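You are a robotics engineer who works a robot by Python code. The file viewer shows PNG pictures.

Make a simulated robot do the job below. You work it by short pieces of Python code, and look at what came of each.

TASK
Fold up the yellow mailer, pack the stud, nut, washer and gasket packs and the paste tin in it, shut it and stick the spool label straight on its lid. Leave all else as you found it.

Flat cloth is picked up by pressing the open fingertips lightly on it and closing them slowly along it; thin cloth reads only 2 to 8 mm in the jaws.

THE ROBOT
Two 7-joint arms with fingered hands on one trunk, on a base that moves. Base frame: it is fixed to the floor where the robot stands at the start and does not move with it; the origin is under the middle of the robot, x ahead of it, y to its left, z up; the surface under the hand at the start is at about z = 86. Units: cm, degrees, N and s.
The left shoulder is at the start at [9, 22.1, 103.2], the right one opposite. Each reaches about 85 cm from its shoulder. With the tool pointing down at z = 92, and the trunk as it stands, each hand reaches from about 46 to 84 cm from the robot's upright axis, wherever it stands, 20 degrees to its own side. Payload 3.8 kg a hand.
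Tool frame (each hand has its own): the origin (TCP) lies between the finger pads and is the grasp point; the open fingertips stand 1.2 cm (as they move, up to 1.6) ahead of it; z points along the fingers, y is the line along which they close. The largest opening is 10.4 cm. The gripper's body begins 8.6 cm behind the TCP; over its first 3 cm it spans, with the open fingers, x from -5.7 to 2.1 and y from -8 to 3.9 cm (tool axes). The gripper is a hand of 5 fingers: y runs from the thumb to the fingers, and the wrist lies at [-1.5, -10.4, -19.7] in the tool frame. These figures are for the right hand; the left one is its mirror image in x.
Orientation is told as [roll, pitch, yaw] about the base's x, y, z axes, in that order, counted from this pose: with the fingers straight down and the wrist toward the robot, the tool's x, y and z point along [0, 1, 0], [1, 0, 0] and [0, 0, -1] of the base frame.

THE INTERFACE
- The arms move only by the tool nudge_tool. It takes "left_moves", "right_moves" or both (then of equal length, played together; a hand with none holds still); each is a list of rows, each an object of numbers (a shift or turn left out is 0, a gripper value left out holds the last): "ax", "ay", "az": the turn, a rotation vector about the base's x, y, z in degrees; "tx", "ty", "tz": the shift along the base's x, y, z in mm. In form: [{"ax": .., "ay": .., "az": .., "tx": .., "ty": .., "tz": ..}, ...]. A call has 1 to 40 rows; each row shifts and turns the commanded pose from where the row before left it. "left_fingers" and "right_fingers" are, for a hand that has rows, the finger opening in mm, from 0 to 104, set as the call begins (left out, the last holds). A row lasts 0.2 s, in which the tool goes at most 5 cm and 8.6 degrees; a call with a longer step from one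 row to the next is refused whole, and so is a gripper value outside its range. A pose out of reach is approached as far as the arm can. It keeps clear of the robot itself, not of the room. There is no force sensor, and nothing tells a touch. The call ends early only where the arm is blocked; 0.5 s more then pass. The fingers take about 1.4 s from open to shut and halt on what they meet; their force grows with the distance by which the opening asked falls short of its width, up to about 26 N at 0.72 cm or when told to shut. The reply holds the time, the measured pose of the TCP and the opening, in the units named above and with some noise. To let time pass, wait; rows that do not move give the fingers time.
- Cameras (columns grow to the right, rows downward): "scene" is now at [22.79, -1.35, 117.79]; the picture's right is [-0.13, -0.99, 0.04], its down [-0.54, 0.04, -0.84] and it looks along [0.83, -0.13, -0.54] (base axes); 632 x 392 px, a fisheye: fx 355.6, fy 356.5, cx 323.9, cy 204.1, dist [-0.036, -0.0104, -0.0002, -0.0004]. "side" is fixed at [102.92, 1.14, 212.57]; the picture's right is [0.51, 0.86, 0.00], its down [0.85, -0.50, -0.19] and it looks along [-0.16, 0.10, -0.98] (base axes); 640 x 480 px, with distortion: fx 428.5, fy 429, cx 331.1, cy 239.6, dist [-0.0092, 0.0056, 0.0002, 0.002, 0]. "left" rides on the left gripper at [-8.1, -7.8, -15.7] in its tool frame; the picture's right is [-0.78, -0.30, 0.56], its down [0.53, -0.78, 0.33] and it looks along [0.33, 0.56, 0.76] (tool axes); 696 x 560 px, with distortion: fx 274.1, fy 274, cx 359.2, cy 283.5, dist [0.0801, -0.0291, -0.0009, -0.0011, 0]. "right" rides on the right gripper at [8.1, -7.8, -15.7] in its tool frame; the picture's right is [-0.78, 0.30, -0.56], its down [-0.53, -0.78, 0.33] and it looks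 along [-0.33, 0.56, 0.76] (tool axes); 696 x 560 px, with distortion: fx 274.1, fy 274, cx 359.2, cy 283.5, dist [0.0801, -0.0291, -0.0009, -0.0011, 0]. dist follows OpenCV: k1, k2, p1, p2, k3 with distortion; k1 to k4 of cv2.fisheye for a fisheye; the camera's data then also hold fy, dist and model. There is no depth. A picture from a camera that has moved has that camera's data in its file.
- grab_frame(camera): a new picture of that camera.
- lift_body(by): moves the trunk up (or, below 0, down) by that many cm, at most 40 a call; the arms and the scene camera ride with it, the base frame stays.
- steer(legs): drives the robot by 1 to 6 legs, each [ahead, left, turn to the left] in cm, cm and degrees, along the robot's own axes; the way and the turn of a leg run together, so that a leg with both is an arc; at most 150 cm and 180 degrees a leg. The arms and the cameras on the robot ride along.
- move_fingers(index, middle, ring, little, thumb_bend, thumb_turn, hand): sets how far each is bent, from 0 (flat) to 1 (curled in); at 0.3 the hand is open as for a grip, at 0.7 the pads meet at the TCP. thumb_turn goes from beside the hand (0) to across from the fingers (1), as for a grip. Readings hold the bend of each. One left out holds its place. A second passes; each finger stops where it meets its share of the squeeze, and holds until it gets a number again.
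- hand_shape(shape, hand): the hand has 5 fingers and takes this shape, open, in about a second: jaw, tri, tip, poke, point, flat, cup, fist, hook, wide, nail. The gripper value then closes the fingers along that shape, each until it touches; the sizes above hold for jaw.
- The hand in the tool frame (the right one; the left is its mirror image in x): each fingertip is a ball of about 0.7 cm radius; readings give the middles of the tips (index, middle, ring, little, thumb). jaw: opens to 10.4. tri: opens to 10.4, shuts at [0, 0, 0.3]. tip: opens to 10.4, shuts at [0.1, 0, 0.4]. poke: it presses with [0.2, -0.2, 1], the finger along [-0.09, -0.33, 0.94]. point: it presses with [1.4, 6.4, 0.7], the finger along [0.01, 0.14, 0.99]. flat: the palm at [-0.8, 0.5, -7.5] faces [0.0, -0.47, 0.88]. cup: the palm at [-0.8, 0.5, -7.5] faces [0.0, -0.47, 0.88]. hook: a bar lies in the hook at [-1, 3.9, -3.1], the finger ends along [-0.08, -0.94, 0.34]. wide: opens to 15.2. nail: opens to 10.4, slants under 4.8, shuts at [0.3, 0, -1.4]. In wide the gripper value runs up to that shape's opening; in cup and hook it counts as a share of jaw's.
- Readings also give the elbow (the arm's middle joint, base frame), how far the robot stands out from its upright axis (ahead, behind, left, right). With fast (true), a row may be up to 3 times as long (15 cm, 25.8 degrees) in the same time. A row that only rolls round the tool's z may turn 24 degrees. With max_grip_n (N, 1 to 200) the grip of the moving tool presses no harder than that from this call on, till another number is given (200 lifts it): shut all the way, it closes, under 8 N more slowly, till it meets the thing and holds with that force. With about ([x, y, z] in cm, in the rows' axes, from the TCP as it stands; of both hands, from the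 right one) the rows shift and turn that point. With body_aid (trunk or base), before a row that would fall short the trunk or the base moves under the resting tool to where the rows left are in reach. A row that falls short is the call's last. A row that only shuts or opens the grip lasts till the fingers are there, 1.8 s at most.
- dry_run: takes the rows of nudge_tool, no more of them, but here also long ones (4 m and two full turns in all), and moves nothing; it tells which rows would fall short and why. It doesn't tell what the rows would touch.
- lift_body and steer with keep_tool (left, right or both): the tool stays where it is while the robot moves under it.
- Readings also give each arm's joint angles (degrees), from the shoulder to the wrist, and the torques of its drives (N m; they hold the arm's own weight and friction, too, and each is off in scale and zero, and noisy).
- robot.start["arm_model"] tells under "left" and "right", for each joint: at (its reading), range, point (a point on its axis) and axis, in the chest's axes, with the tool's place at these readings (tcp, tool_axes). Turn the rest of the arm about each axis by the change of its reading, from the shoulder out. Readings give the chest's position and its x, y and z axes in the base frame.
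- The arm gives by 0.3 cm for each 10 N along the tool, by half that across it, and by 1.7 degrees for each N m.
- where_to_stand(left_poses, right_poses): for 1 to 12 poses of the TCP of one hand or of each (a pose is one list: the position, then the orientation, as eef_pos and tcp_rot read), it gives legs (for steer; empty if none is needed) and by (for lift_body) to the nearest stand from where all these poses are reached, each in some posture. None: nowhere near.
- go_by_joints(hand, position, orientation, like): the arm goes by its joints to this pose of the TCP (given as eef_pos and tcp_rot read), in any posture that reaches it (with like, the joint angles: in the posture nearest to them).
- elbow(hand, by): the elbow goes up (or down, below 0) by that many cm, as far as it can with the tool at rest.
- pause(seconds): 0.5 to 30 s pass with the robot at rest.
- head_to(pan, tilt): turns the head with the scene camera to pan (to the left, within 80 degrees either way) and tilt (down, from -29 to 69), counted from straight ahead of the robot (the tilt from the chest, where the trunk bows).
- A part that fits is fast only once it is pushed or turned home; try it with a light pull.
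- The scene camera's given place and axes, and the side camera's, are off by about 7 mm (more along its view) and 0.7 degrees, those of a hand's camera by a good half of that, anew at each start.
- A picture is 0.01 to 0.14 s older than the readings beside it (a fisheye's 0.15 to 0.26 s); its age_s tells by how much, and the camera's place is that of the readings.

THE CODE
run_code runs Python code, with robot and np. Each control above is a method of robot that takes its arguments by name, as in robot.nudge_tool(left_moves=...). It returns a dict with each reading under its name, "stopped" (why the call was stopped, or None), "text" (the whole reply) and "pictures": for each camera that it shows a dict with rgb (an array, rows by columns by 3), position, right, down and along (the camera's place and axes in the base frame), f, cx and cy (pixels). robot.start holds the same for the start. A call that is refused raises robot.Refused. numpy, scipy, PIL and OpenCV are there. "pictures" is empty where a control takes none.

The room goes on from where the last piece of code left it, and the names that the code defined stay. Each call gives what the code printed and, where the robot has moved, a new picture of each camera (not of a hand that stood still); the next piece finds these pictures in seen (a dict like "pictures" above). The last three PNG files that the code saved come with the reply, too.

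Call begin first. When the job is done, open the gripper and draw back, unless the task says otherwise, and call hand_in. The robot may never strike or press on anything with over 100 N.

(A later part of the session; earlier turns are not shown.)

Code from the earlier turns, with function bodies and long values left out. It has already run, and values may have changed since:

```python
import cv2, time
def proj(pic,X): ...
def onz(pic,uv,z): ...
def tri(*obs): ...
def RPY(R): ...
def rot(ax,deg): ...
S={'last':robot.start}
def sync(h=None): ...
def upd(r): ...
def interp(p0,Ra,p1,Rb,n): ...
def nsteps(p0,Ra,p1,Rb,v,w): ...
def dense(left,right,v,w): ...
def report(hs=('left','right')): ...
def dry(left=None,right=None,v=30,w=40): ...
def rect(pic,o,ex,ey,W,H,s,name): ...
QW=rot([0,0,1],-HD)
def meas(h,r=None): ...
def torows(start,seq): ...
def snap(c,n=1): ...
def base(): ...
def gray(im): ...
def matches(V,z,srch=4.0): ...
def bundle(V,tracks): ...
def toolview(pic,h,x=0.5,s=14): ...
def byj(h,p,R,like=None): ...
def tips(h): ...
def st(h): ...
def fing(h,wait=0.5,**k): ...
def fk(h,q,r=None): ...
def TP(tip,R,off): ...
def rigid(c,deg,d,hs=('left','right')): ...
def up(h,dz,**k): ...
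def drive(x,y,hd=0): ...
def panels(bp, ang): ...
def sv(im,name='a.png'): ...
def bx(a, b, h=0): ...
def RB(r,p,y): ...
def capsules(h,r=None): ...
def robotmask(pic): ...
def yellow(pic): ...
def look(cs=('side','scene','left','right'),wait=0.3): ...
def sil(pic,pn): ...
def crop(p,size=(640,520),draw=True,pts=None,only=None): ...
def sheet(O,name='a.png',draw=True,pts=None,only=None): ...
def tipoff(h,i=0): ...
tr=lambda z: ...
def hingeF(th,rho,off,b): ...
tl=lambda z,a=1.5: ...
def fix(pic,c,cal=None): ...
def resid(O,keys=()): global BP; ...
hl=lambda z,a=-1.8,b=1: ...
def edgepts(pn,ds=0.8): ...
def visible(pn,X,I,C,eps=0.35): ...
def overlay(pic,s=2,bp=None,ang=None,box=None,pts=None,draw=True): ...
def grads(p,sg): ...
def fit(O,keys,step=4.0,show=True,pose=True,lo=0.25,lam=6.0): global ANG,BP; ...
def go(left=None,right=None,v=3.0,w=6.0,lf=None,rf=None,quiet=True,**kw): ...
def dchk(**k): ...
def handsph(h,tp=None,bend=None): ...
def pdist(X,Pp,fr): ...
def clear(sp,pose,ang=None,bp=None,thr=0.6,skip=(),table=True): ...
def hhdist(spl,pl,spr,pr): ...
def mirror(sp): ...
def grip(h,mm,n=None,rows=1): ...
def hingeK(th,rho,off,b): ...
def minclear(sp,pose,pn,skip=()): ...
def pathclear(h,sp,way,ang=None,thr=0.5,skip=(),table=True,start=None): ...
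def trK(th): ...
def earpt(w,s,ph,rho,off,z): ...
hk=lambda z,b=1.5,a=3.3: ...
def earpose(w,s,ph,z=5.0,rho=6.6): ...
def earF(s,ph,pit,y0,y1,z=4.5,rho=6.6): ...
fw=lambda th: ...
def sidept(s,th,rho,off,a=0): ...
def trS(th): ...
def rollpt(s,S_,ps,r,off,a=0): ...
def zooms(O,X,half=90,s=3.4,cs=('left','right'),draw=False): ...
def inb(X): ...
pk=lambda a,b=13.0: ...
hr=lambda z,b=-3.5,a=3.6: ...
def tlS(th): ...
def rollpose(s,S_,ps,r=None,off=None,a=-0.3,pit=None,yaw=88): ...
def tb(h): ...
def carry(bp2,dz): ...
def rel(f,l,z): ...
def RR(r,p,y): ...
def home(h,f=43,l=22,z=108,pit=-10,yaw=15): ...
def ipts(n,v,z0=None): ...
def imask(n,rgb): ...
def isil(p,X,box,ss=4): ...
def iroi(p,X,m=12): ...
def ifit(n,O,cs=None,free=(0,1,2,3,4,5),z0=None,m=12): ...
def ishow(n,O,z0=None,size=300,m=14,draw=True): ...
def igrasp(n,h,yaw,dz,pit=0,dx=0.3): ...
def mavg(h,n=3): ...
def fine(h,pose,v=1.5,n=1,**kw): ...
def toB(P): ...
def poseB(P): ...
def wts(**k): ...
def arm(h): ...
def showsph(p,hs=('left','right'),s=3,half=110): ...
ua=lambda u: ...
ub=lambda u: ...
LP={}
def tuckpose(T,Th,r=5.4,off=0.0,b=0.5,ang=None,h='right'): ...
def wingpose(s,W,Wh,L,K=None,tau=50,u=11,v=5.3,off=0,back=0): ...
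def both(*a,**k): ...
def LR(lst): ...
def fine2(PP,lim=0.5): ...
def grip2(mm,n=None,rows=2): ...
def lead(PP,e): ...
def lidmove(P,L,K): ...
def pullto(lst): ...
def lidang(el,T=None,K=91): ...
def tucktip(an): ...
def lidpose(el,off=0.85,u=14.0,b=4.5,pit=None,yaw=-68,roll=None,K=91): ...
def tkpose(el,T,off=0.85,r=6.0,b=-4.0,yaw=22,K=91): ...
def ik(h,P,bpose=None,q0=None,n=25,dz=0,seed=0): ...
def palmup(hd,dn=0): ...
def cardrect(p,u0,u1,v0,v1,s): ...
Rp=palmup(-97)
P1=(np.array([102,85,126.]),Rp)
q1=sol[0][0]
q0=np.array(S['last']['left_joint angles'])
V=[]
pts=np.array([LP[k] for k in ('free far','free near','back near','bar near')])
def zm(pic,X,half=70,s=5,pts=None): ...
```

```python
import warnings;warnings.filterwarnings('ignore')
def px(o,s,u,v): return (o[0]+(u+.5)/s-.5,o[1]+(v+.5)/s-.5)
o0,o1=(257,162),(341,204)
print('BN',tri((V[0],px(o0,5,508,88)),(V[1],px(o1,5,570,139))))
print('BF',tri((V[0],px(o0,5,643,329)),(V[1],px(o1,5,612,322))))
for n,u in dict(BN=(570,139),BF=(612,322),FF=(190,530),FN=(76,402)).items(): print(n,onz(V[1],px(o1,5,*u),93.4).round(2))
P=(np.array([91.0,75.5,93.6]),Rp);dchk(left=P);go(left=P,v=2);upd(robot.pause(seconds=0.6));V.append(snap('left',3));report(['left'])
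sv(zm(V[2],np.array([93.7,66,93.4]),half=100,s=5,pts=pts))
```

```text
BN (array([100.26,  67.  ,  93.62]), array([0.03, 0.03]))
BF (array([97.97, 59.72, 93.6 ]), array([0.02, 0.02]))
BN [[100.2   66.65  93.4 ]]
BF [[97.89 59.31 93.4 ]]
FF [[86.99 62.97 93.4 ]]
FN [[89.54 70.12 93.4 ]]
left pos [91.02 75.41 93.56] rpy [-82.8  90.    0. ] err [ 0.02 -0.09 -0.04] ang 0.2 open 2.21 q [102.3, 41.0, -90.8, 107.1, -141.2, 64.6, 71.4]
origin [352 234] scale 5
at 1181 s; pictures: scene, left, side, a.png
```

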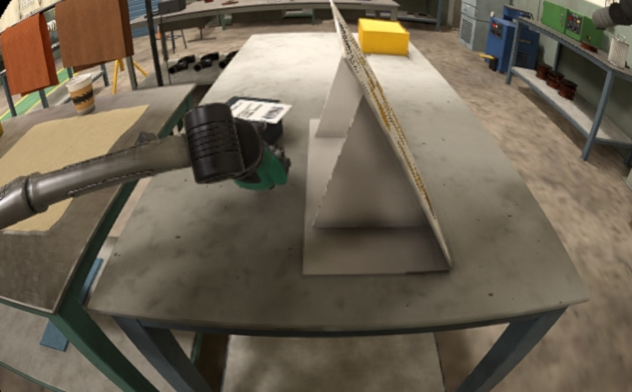

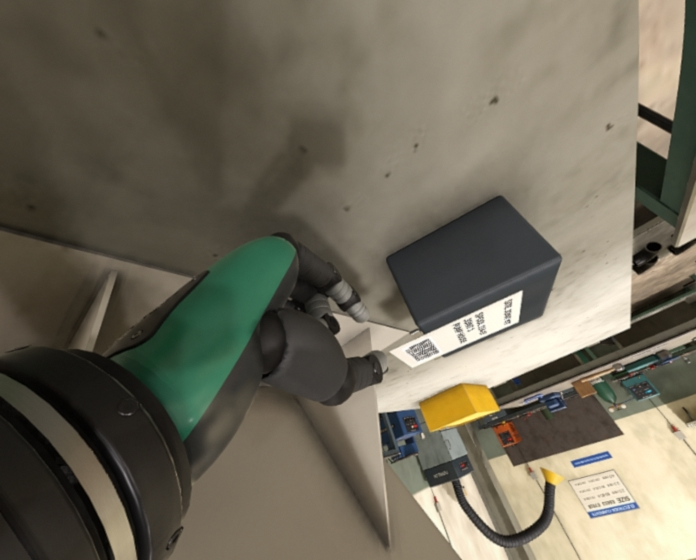

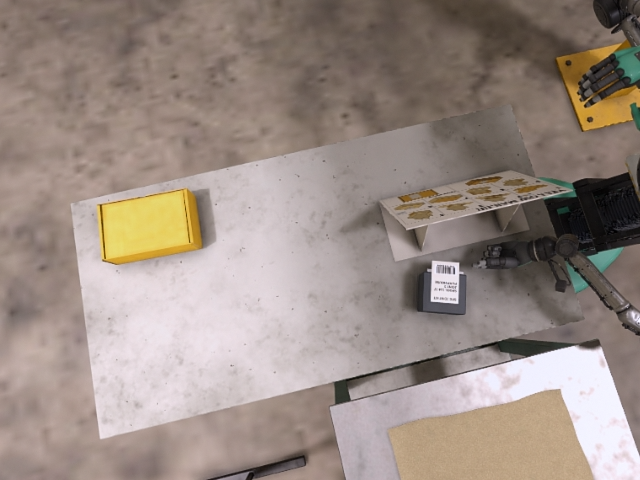

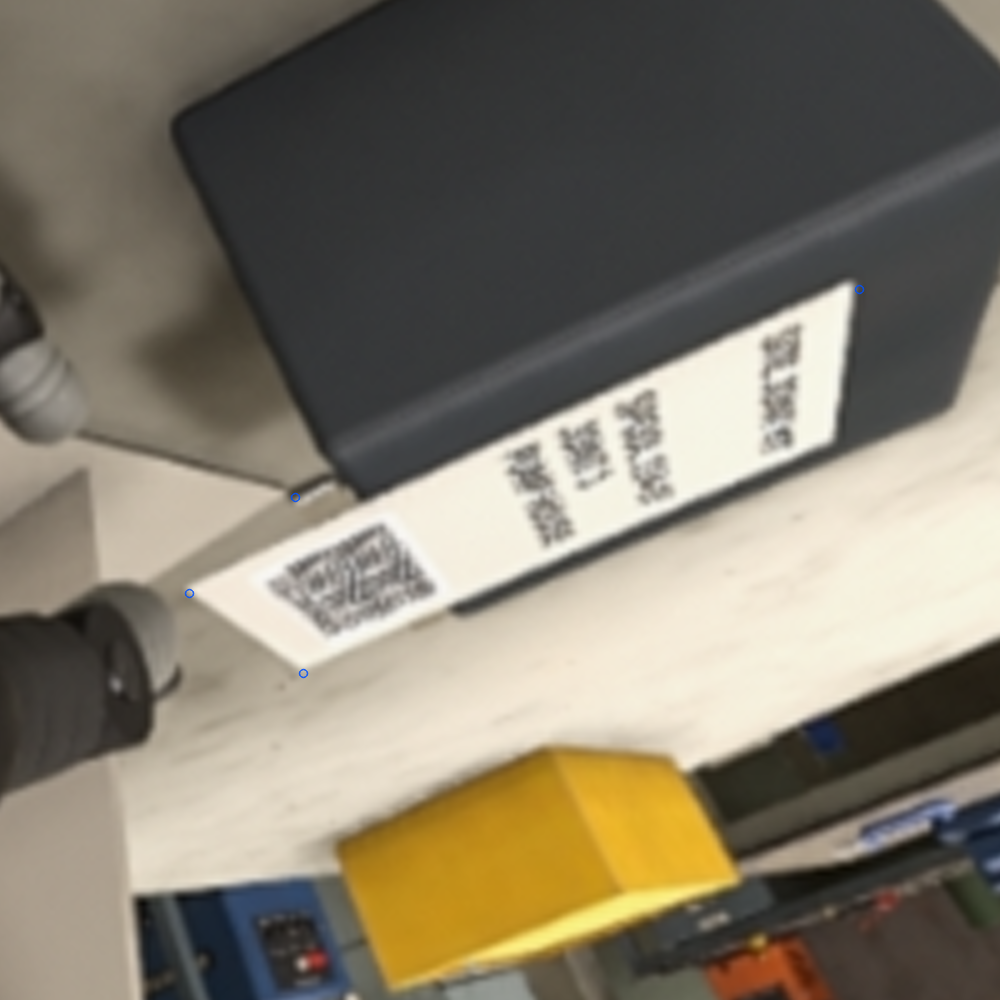

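```python
o2=(352,234)
C={}
C['BN']=tri((V[0],px(o0,5,508,88)),(V[1],px(o1,5,570,139)),(V[2],px(o2,5,855,281)))
C['BF']=tri((V[0],px(o0,5,643,329)),(V[1],px(o1,5,612,322)),(V[2],px(o2,5,835,441)))
C['FF']=tri((V[1],px(o1,5,190,530)),(V[2],px(o2,5,303,669)))
C['FN']=tri((V[1],px(o1,5,76,402)),(V[2],px(o2,5,190,588)))
for k,v in C.items(): print(k,v)
print('bar',tri((V[0],px(o0,5,84,289)),(V[1],px(o1,5,140,323)),(V[2],px(o2,5,298,488))))
print(tips('left'))
T=np.array(tips('left'))
sv(zm(V[2],meas('left')[0],half=70,s=7,pts=np.r_[T[[0,4]],[meas('left')[0]]]))
```

```text
BN (array([100.25,  66.78,  93.37]), array([0.05, 0.11, 0.1 ]))
BF (array([97.97, 59.53, 93.44]), array([0.04, 0.08, 0.1 ]))
FF (array([86.91, 62.72, 93.26]), array([0.05, 0.05]))
FN (array([89.31, 69.9 , 93.2 ]), array([0.07, 0.07]))
bar (array([91.95, 70.48, 93.04]), array([0.11, 0.12, 0.22]))
[[91.   75.05 91.64]
 [90.72 80.23 93.91]
 [89.24 81.15 94.22]
 [88.17 82.02 94.34]
 [90.96 75.08 95.57]]
origin [295 266] scale 7
at 1181 s; pictures: a.png
```

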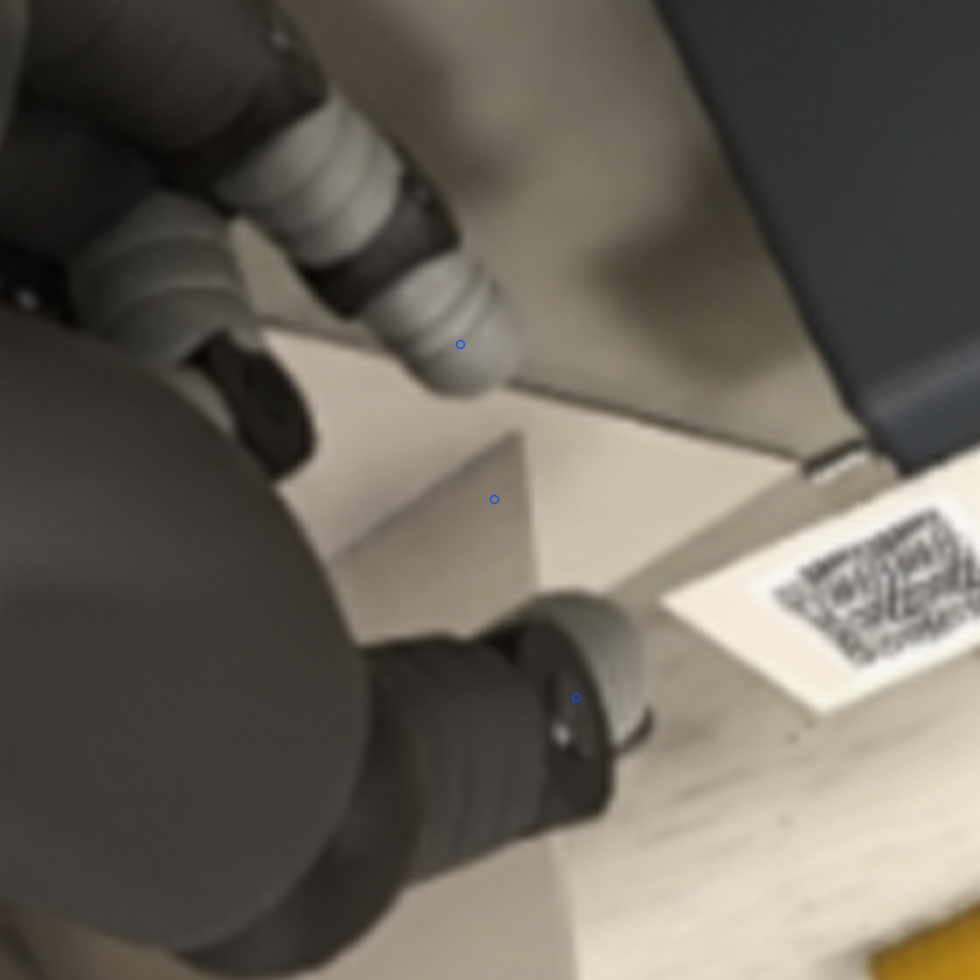

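```python
FN=np.array([89.35,70.0,93.3]);uL=np.array([-0.957,0.288,0]);vL=np.array([-0.29,-0.957,0])
pin=FN-1.15*uL+2.2*vL;pin[2]=93.35
Pg=pin-0.35*Rp[:,2];print(Pg)
go(left=(Pg-4.5*vL+[-0.2,0,0],Rp),v=1.2)
fine('left',(Pg,Rp),v=0.8)
upd(robot.pause(seconds=0.5));V.append(snap('left',3));report(['left'])
T=np.array(tips('left'))
sv(zm(V[-1],meas('left')[0],half=90,s=5,pts=np.r_[T[[0,4]],[FN]]))
```

```text
[89.86 67.91 93.35]
fine err [0.04 0.01 0.05]
left pos [89.9  67.92 93.4 ] rpy [-162.    89.9  -79.1] err [0.04 0.01 0.05] ang 0.1 open 2.21 q [102.0, 30.7, -90.5, 86.4, -137.4, 56.8, 63.4]
origin [275 247] scale 5
at 1186 s; pictures: scene, left, side, a.png
```

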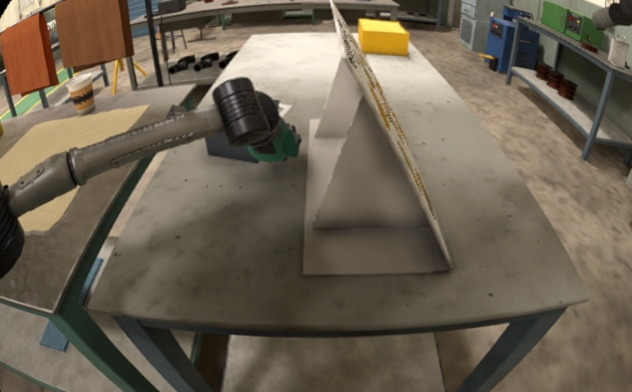

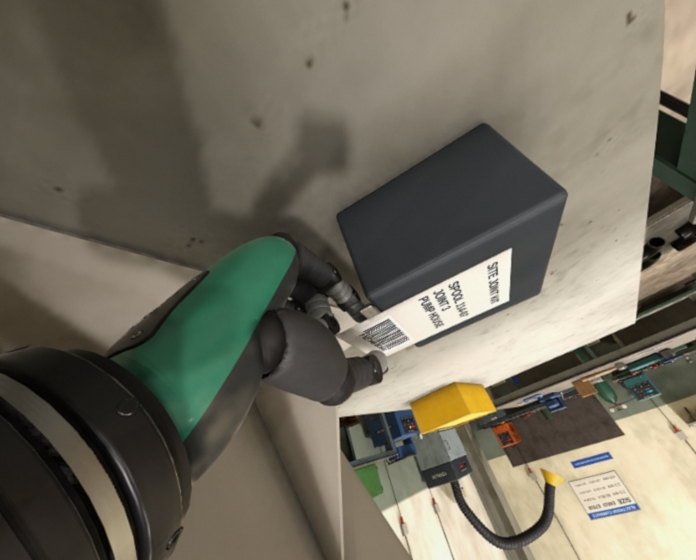

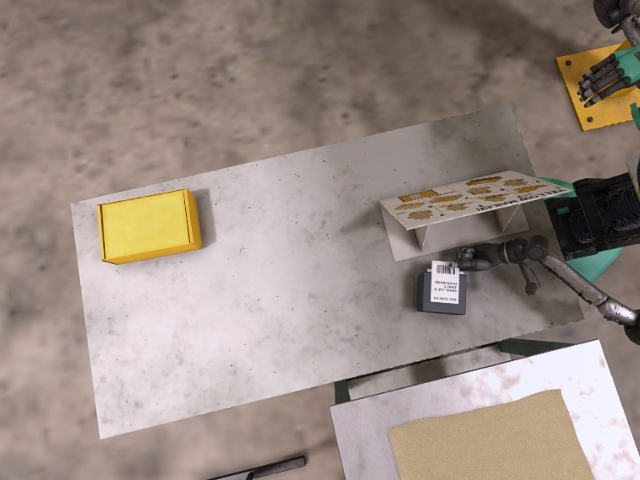

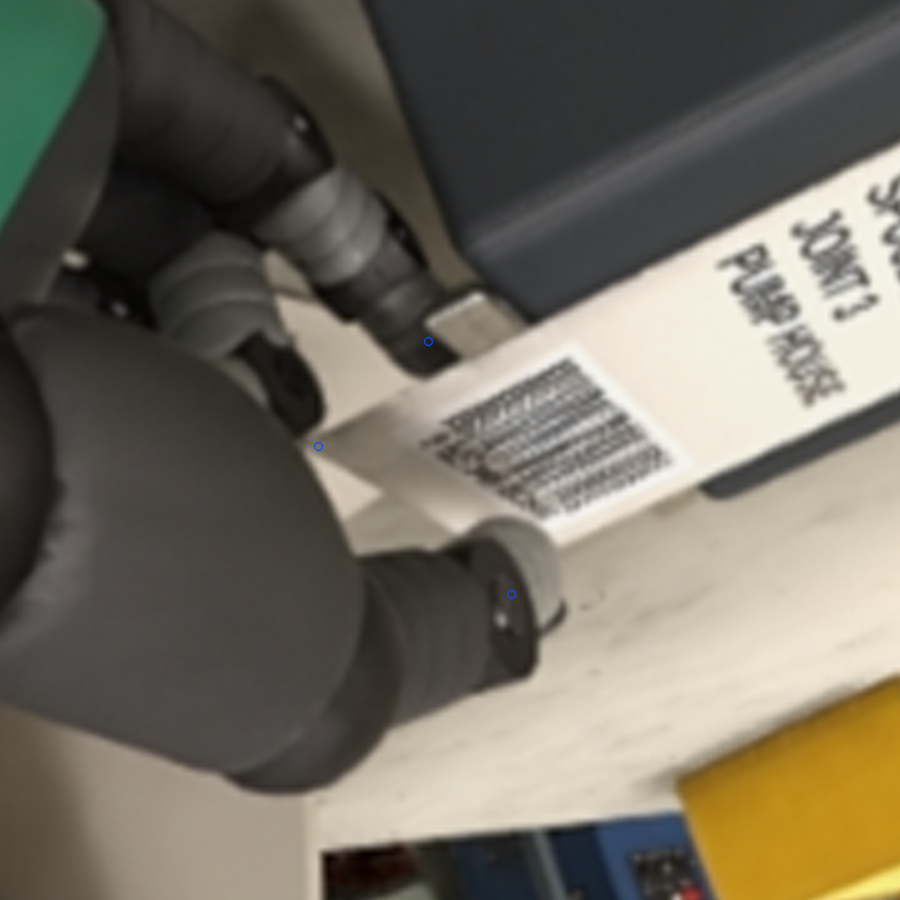

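```python
grip('left',9,n=7)
grip('left',0,n=7,rows=3)
grip('left',0,n=14,rows=2)
upd(robot.pause(seconds=0.5));V.append(snap('left',3));report(['left'])
T=np.array(tips('left'))
sv(zm(V[-1],meas('left')[0]+[3,0,0],half=110,s=4,pts=np.r_[T[[0,4]],[FN]]))
```

```text
left open 0.63 [0.65, 0.93, 0.95, 0.96, 0.68, 1.0] [[-0.13, 1.2, 0.37], [0.9, -0.35, -4.75], [2.48, -0.66, -5.47], [3.63, -0.82, -6.27], [0.03, -1.31, 0.4]]
left open 0.0 [0.7, 0.97, 0.99, 1.0, 0.7, 1.0] [[-0.31, 0.38, 0.4], [0.86, -0.29, -5.24], [2.54, -0.77, -6.08], [3.56, -0.82, -6.64], [-0.02, -0.68, 0.24]]
left open 0.0 [0.7, 1.0, 1.0, 1.0, 0.7, 1.0] [[-0.2, 0.31, 0.41], [0.91, -0.22, -5.87], [2.52, -0.67, -6.5], [3.66, -0.56, -7.07], [-0.02, -0.68, 0.24]]
left pos [89.88 67.89 93.43] rpy [-82.8  90.    0. ] err [ 0.02 -0.02  0.08] ang 0.2 open 0.0 q [102.0, 30.7, -90.5, 86.3, -137.3, 56.8, 63.4]
origin [287 204] scale 4
at 1190 s; pictures: scene, left, side, a.png
```

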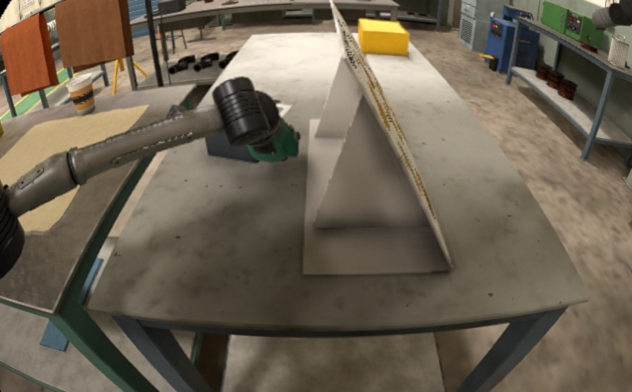

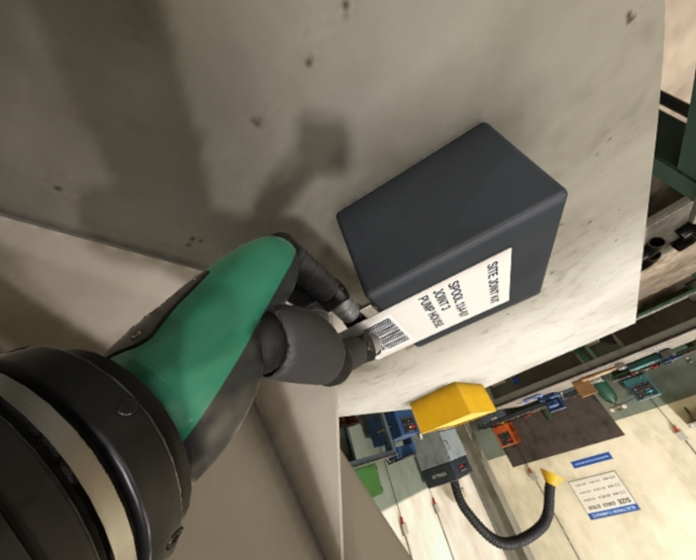

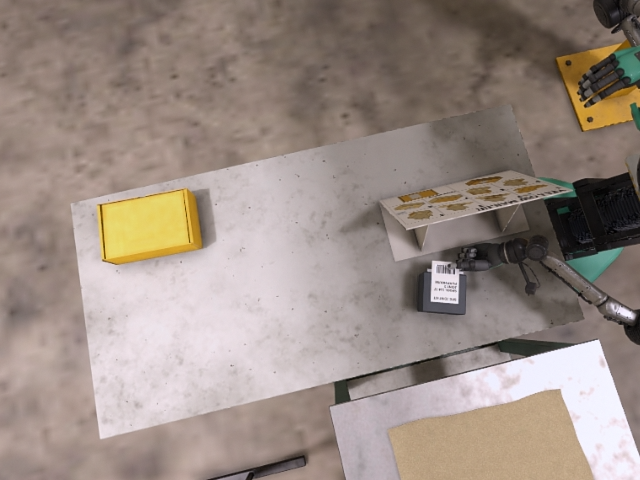

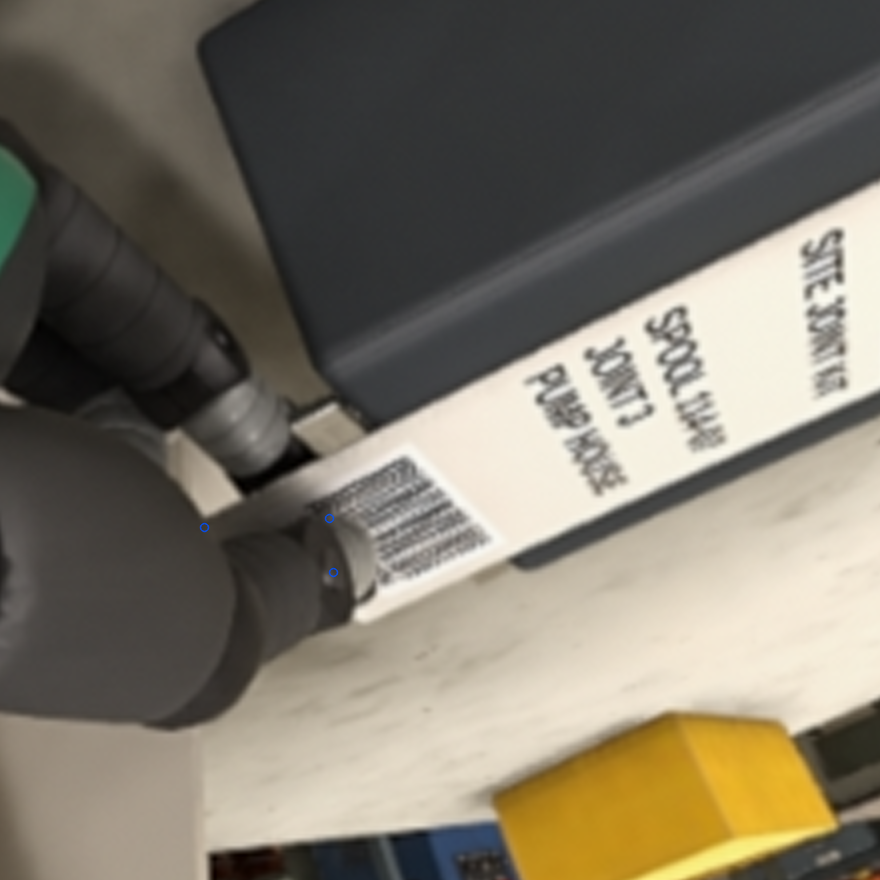

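```python
ims=[]
for d in [(0.15,0.6),(0.3,1.4)]:
    go(left=(Pg+d[0]*uL+[0,0,d[1]],Rp),v=0.3)
    upd(robot.pause(seconds=0.5));V.append(snap('left',2));report(['left']);print(S['last']['left_fingertips'])
    ims.append(zm(V[-1],meas('left')[0]+[4,0,0],half=130,s=3))
sv(np.hstack(ims))
```

```text
left pos [89.68 67.93 93.87] rpy [-82.8  90.    0. ] err [-0.03 -0.02 -0.08] ang 0.2 open 0.0 q [102.5, 30.7, -90.2, 86.6, -136.9, 57.4, 63.1]
[[-0.2, 0.31, 0.41], [0.91, -0.22, -5.87], [2.48, -0.46, -6.52], [3.66, -0.56, -7.07], [-0.01, -0.54, 0.24]]
origin [276 175] scale 3
left pos [89.56 67.99 94.69] rpy [-82.8  90.    0. ] err [-0.01 -0.01 -0.06] ang 0.2 open 0.0 q [103.1, 30.6, -89.7, 86.7, -136.1, 58.1, 62.6]
[[-0.2, 0.31, 0.41], [0.91, -0.22, -5.87], [2.48, -0.46, -6.52], [3.66, -0.56, -7.07], [-0.01, -0.54, 0.24]]
origin [277 175] scale 3
at 1193 s; pictures: scene, left, side, a.png
```

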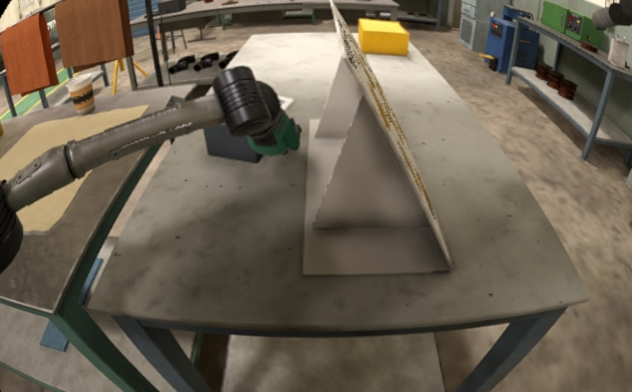

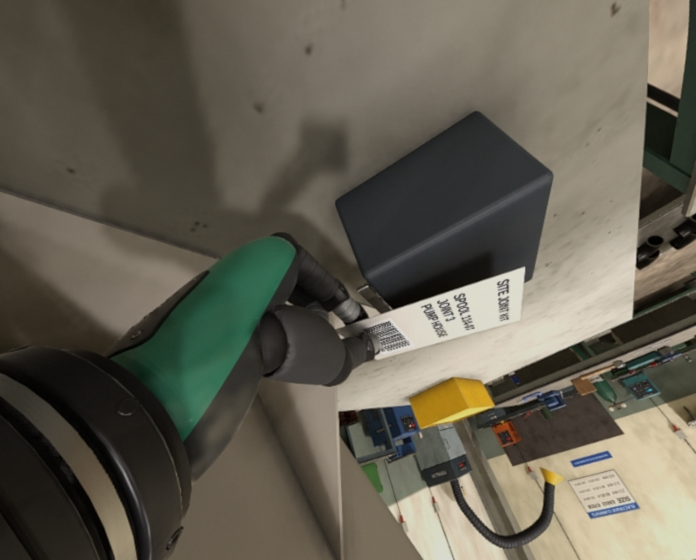

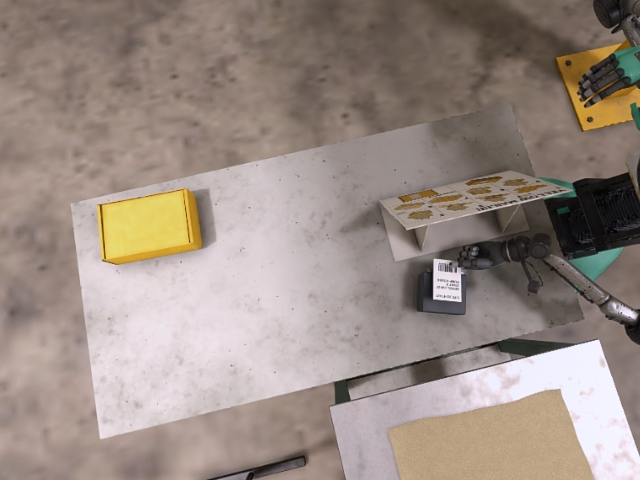

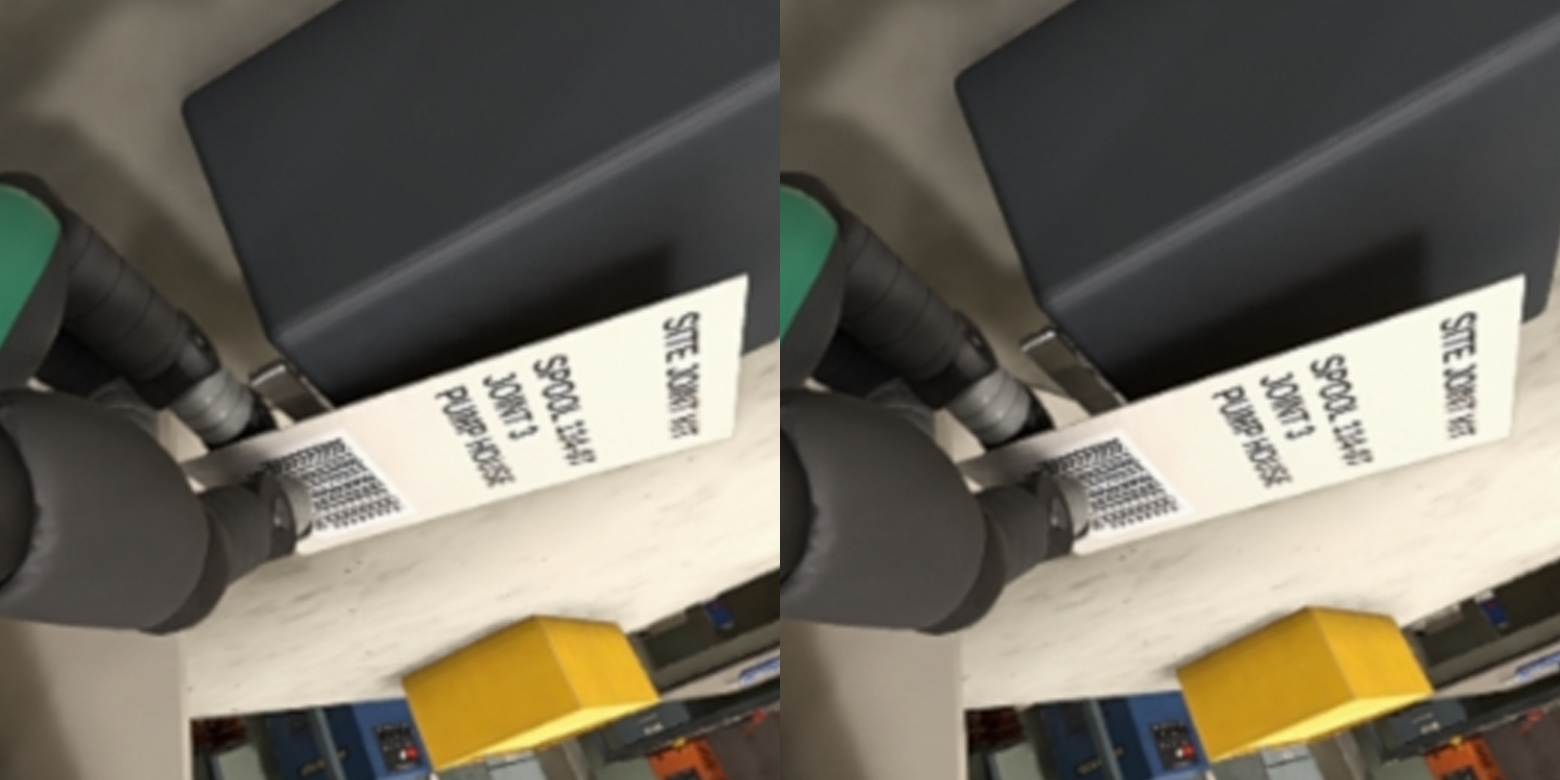

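```python
def labcont(pic,seed,thr=None):
    im=pic['rgb'].astype(float);return im
def corners(pic,guess,win=4):
    g=cv2.cvtColor(pic['rgb'],cv2.COLOR_RGB2GRAY).astype(np.float32)
    c=np.array(guess,np.float32).reshape(-1,1,2)
    return cv2.cornerSubPix(g,c,(win,win),(-1,-1),(3,40,0.001)).reshape(-1,2)
gBN=px((277,175),3,1525-780,274)
print(corners(V[-2],[gBN]),corners(V[-1],[gBN]))
go(left=(Pg+[0,0,2.5],Rp),v=0.6)
for i in range(3):
    upd(robot.pause(seconds=3));V.append(snap('left',2));print(S['last']['t'] if 't' in S['last'] else '',corners(V[-1],[gBN]),S['last']['left_fingertips'][0],S['last']['left_fingertips'][4])
sv(zm(V[-1],meas('left')[0]+[4,0,0],half=130,s=3))
```

```text
[[524.53 265.98]] [[524.5  266.13]]
1196.6 [[525. 266.]] [-0.2, 0.42, 0.45] [0.02, -0.49, 0.34]
1199.6 [[525. 266.]] [-0.2, 0.42, 0.45] [0.02, -0.49, 0.34]
1202.6 [[525. 266.]] [-0.2, 0.42, 0.45] [0.02, -0.49, 0.34]
origin [279 177] scale 3
at 1203 s; pictures: scene, left, side, a.png
```

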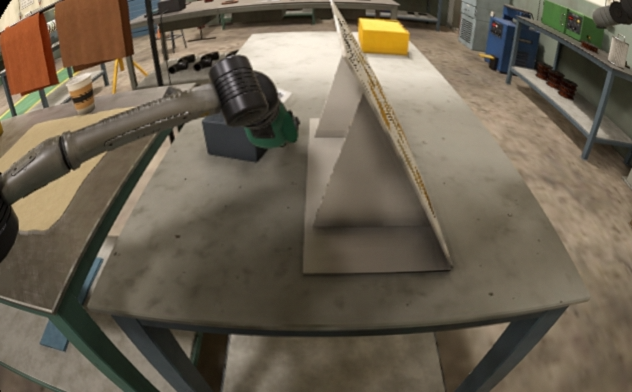

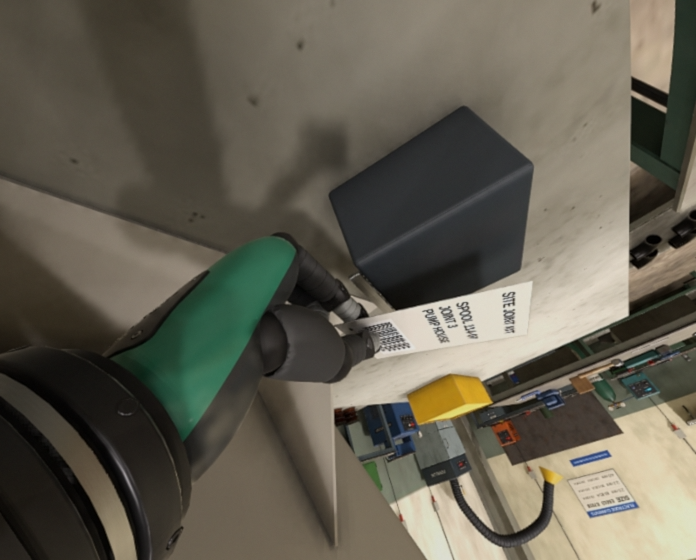

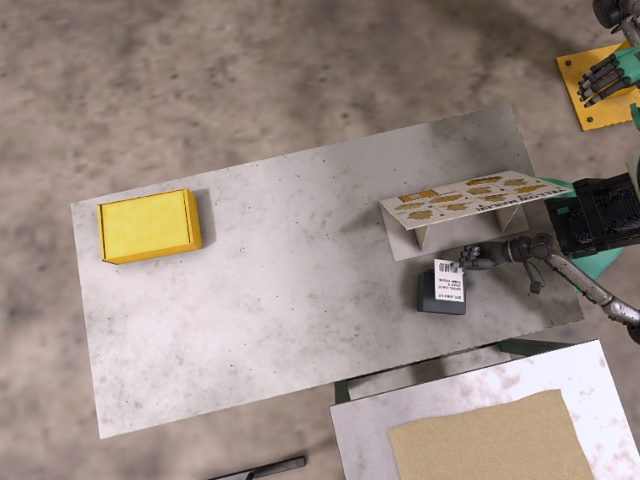

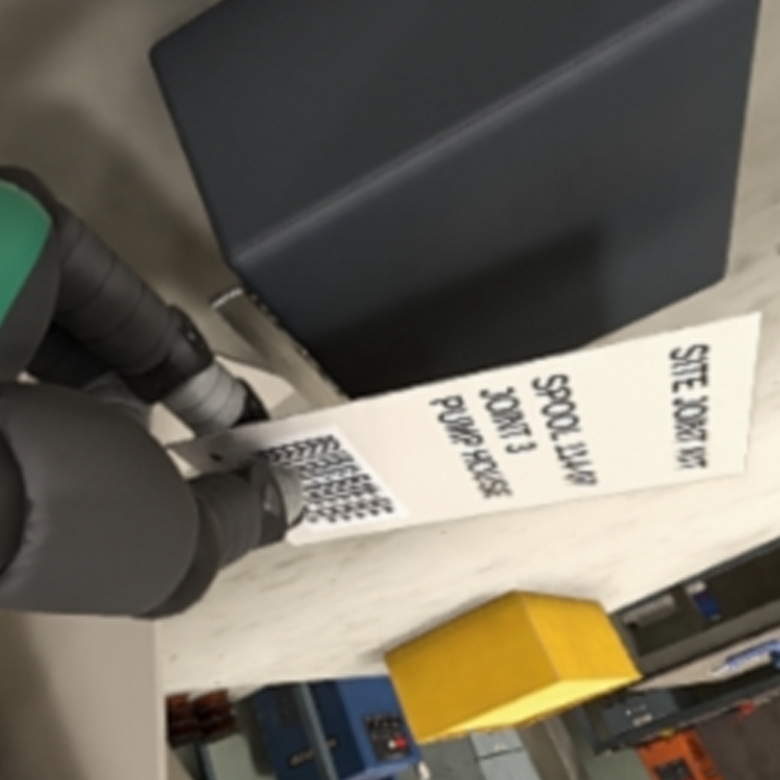

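```python
ims=[overlay(v,3,box=(320,250,550,380),draw=False) for v in V[-4:]]
sv(np.vstack([np.hstack(ims[:2]),np.hstack(ims[2:])]))
for v in V[-3:]: print(corners(v,[(532,282),(527,334)]))
```

```text
[[532.39 282.95]
 [527.25 335.64]]
[[532.09 280.21]
 [526.87 334.02]]
[[532.02 280.3 ]
 [527.08 334.37]]
at 1203 s; pictures: a.png
```

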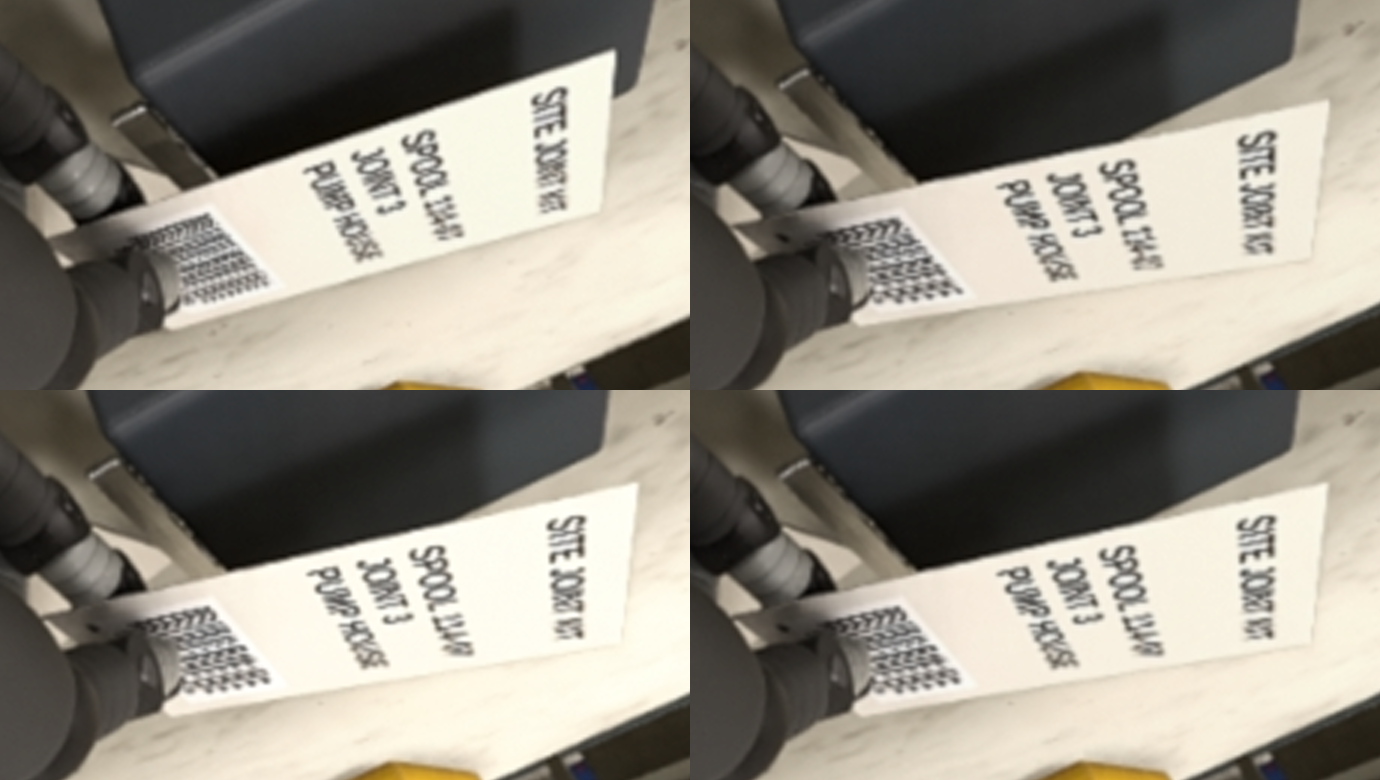

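```python
r=upd(robot.nudge_tool(left_moves=[{'tx':0}]*5,max_grip_n=6))
for i in range(3):
    upd(robot.pause(seconds=2));V.append(snap('left',2));print(S['last']['t'],S['last']['left_bend'],S['last']['left_fingertips'][0],S['last']['left_fingertips'][4])
ims=[overlay(v,3,box=(320,230,550,380),draw=False) for v in V[-4:]]
sv(np.vstack([np.hstack(ims[:2]),np.hstack(ims[2:])]))
```

```text
1205.8 [0.69, 1.0, 1.0, 1.0, 0.7, 1.0] [-0.2, 0.42, 0.45] [-0.07, -0.71, 0.31]
1207.8 [0.69, 1.0, 1.0, 1.0, 0.7, 1.0] [-0.01, 0.53, 0.42] [-0.03, -0.58, 0.32]
1209.8 [0.69, 1.0, 1.0, 1.0, 0.7, 1.0] [-0.01, 0.53, 0.42] [-0.03, -0.58, 0.32]
at 1210 s; pictures: scene, side, a.png
```

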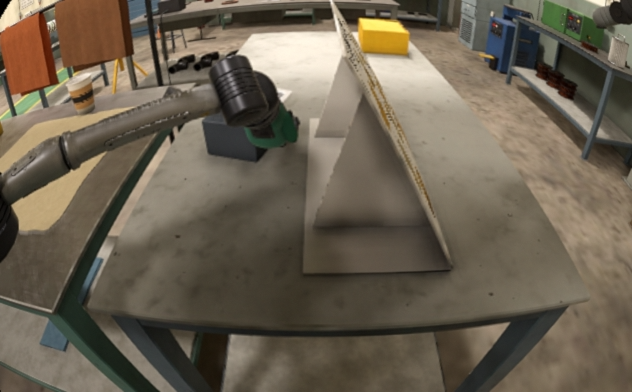

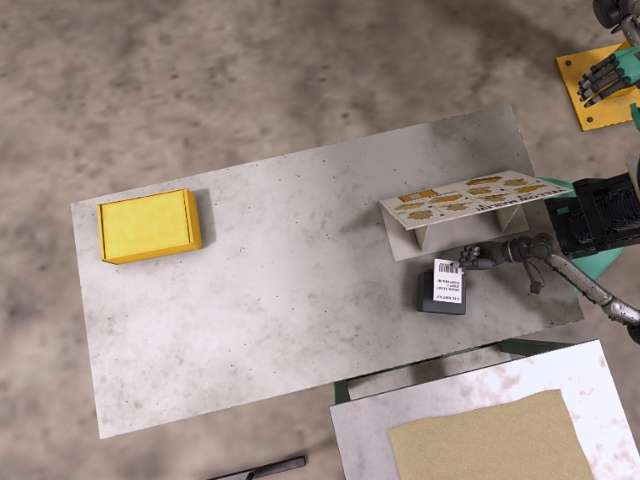

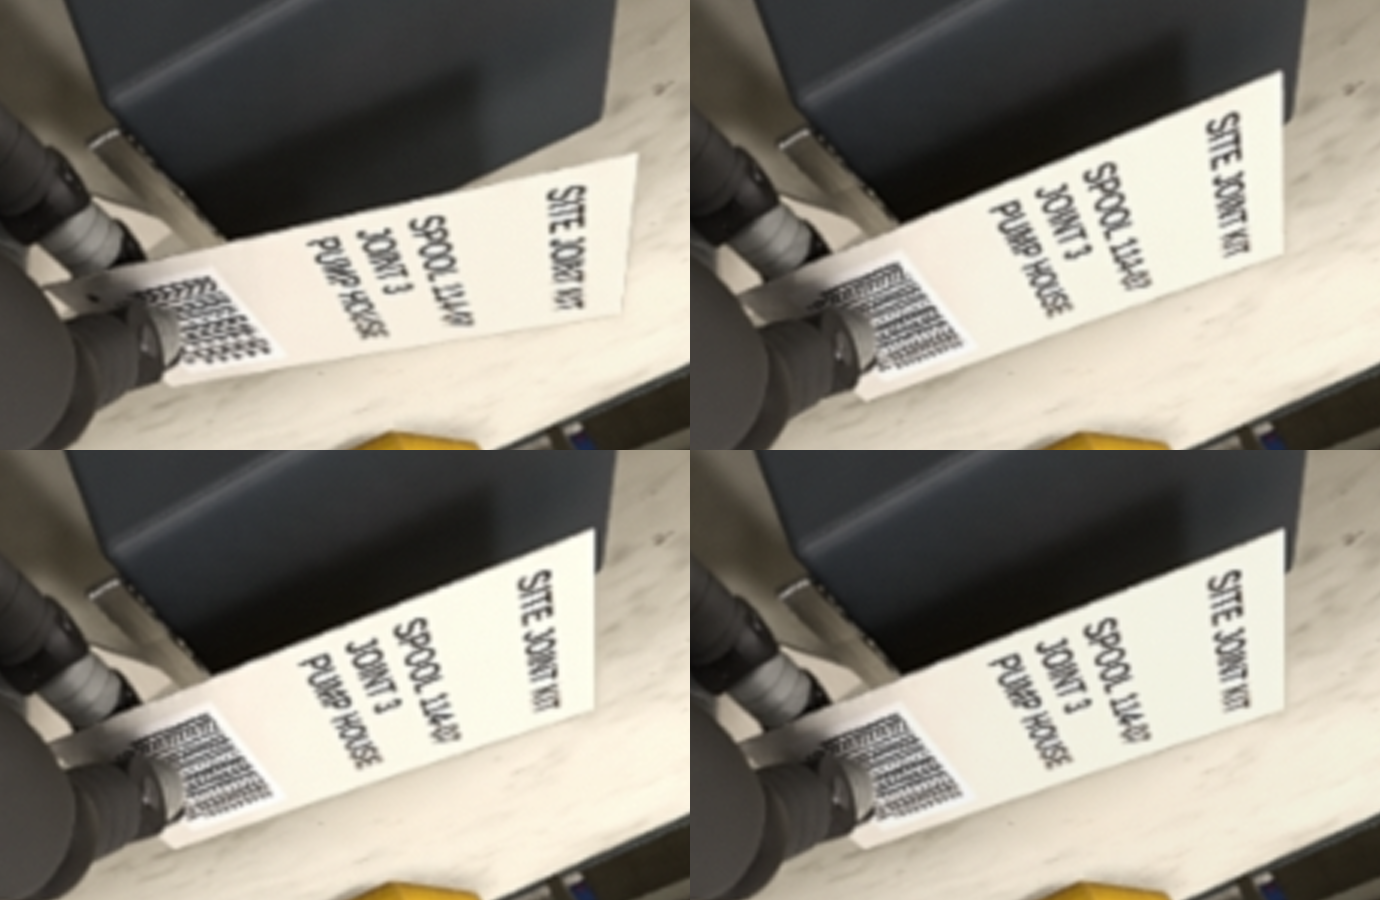

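```python
go(left=(Pg+[2,3,8],Rp),v=1.5)
P=(np.array([100,86,119.]),Rp);dchk(left=P);go(left=P,v=2)
upd(robot.pause(seconds=1));V.append(snap('left',2));report(['left']);print(S['last']['left_fingertips'],S['last']['stands out'],QW@np.array(S['last']['left_elbow']))
ims=[overlay(v,3,box=(320,230,550,380),draw=False) for v in V[-2:]]
sv(np.hstack(ims))
```

```text
left pos [100.02  86.11 118.89] rpy [-82.9  90.    0. ] err [ 0.02  0.11 -0.11] ang 0.1 open 0.0 q [128.4, 57.4, -73.3, 116.5, -103.9, 84.8, 52.4]
[[-0.15, 0.5, 0.42], [0.91, -0.22, -5.87], [2.46, -0.46, -6.55], [3.69, -0.59, -7.12], [-0.03, -0.58, 0.32]] [58.7, 38.9, 52.3, 57.3] [127.15 119.24 113.94]
at 1215 s; pictures: scene, left, side, a.png
```

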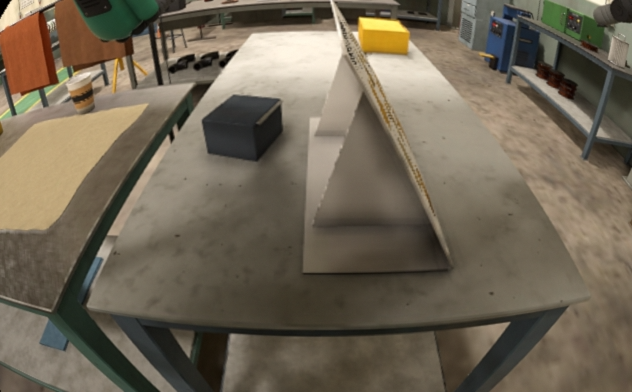

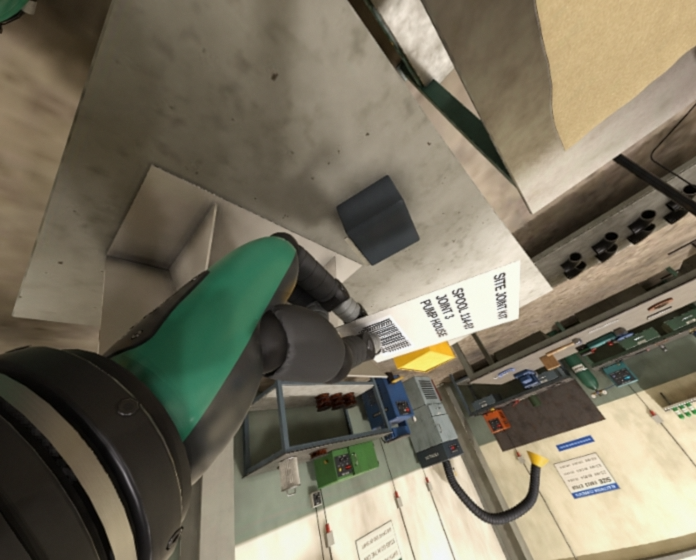

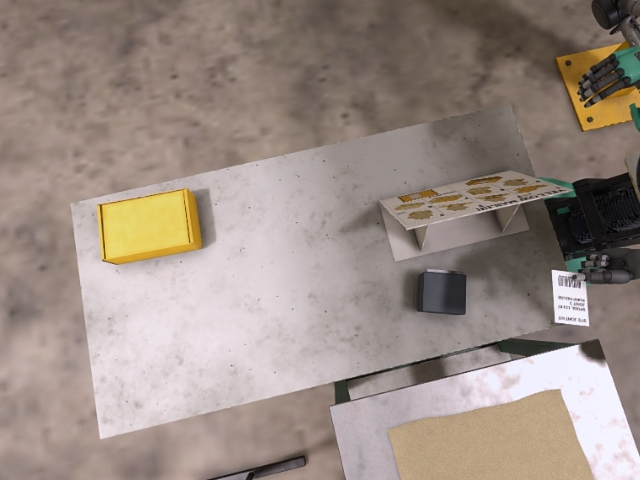

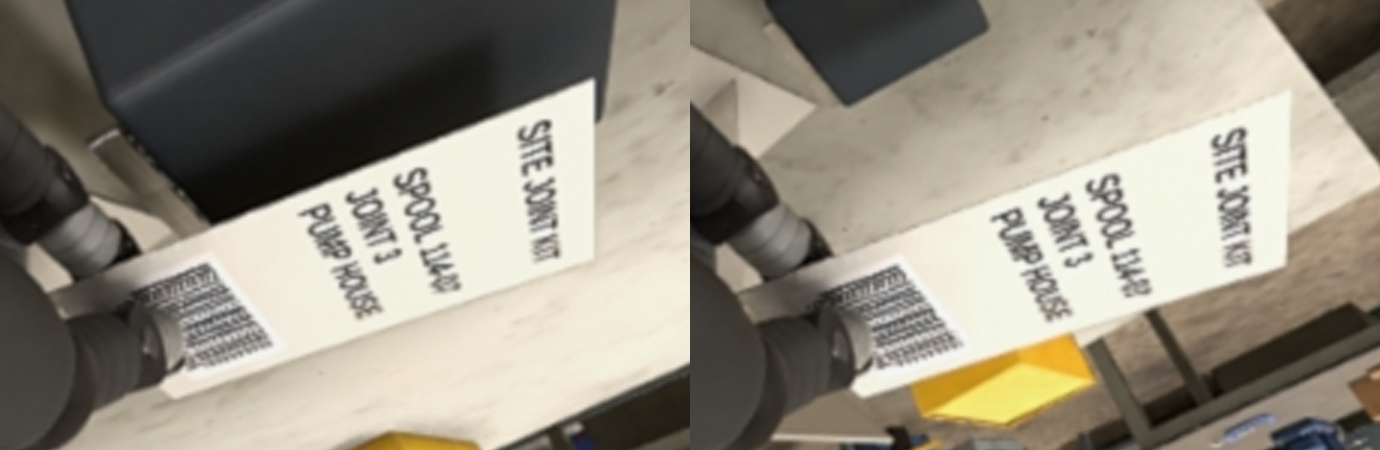

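```python
P=(np.array([100,84,126.]),Rp);dchk(left=P);go(left=P,v=2)
drive(45,146,base()[2]);V.append(snap('left'))
drive(45,146,-60);drive(30,146,base()[2]);V.append(snap('left'))
ims=[overlay(v,3,box=(320,230,550,380),draw=False) for v in V[-2:]]
sv(np.hstack(ims));report(['left']);print(S['last']['left_fingertips'])
```

```text
base [ 44.76 145.61 -89.9 ] [60.7, 38.3, 49.7, 57.3]
base [ 45.01 146.33 -60.3 ] [60.6, 34.6, 49.7, 57.3]
base [ 29.58 145.8  -60.3 ] [60.7, 39.2, 49.8, 57.2]
left pos [ 75.14 103.4  125.98] rpy [ 45.5  89.9 157.8] err [0. 0. 0.] ang 0.0 open 0.0 q [133.1, 48.9, -70.6, 101.4, -101.3, 89.4, 45.1]
[[-0.29, 0.53, 0.49], [0.91, -0.22, -5.87], [2.46, -0.46, -6.55], [3.69, -0.59, -7.12], [-0.1, -0.54, 0.24]]
at 1224 s; pictures: scene, right, left, side, a.png
```

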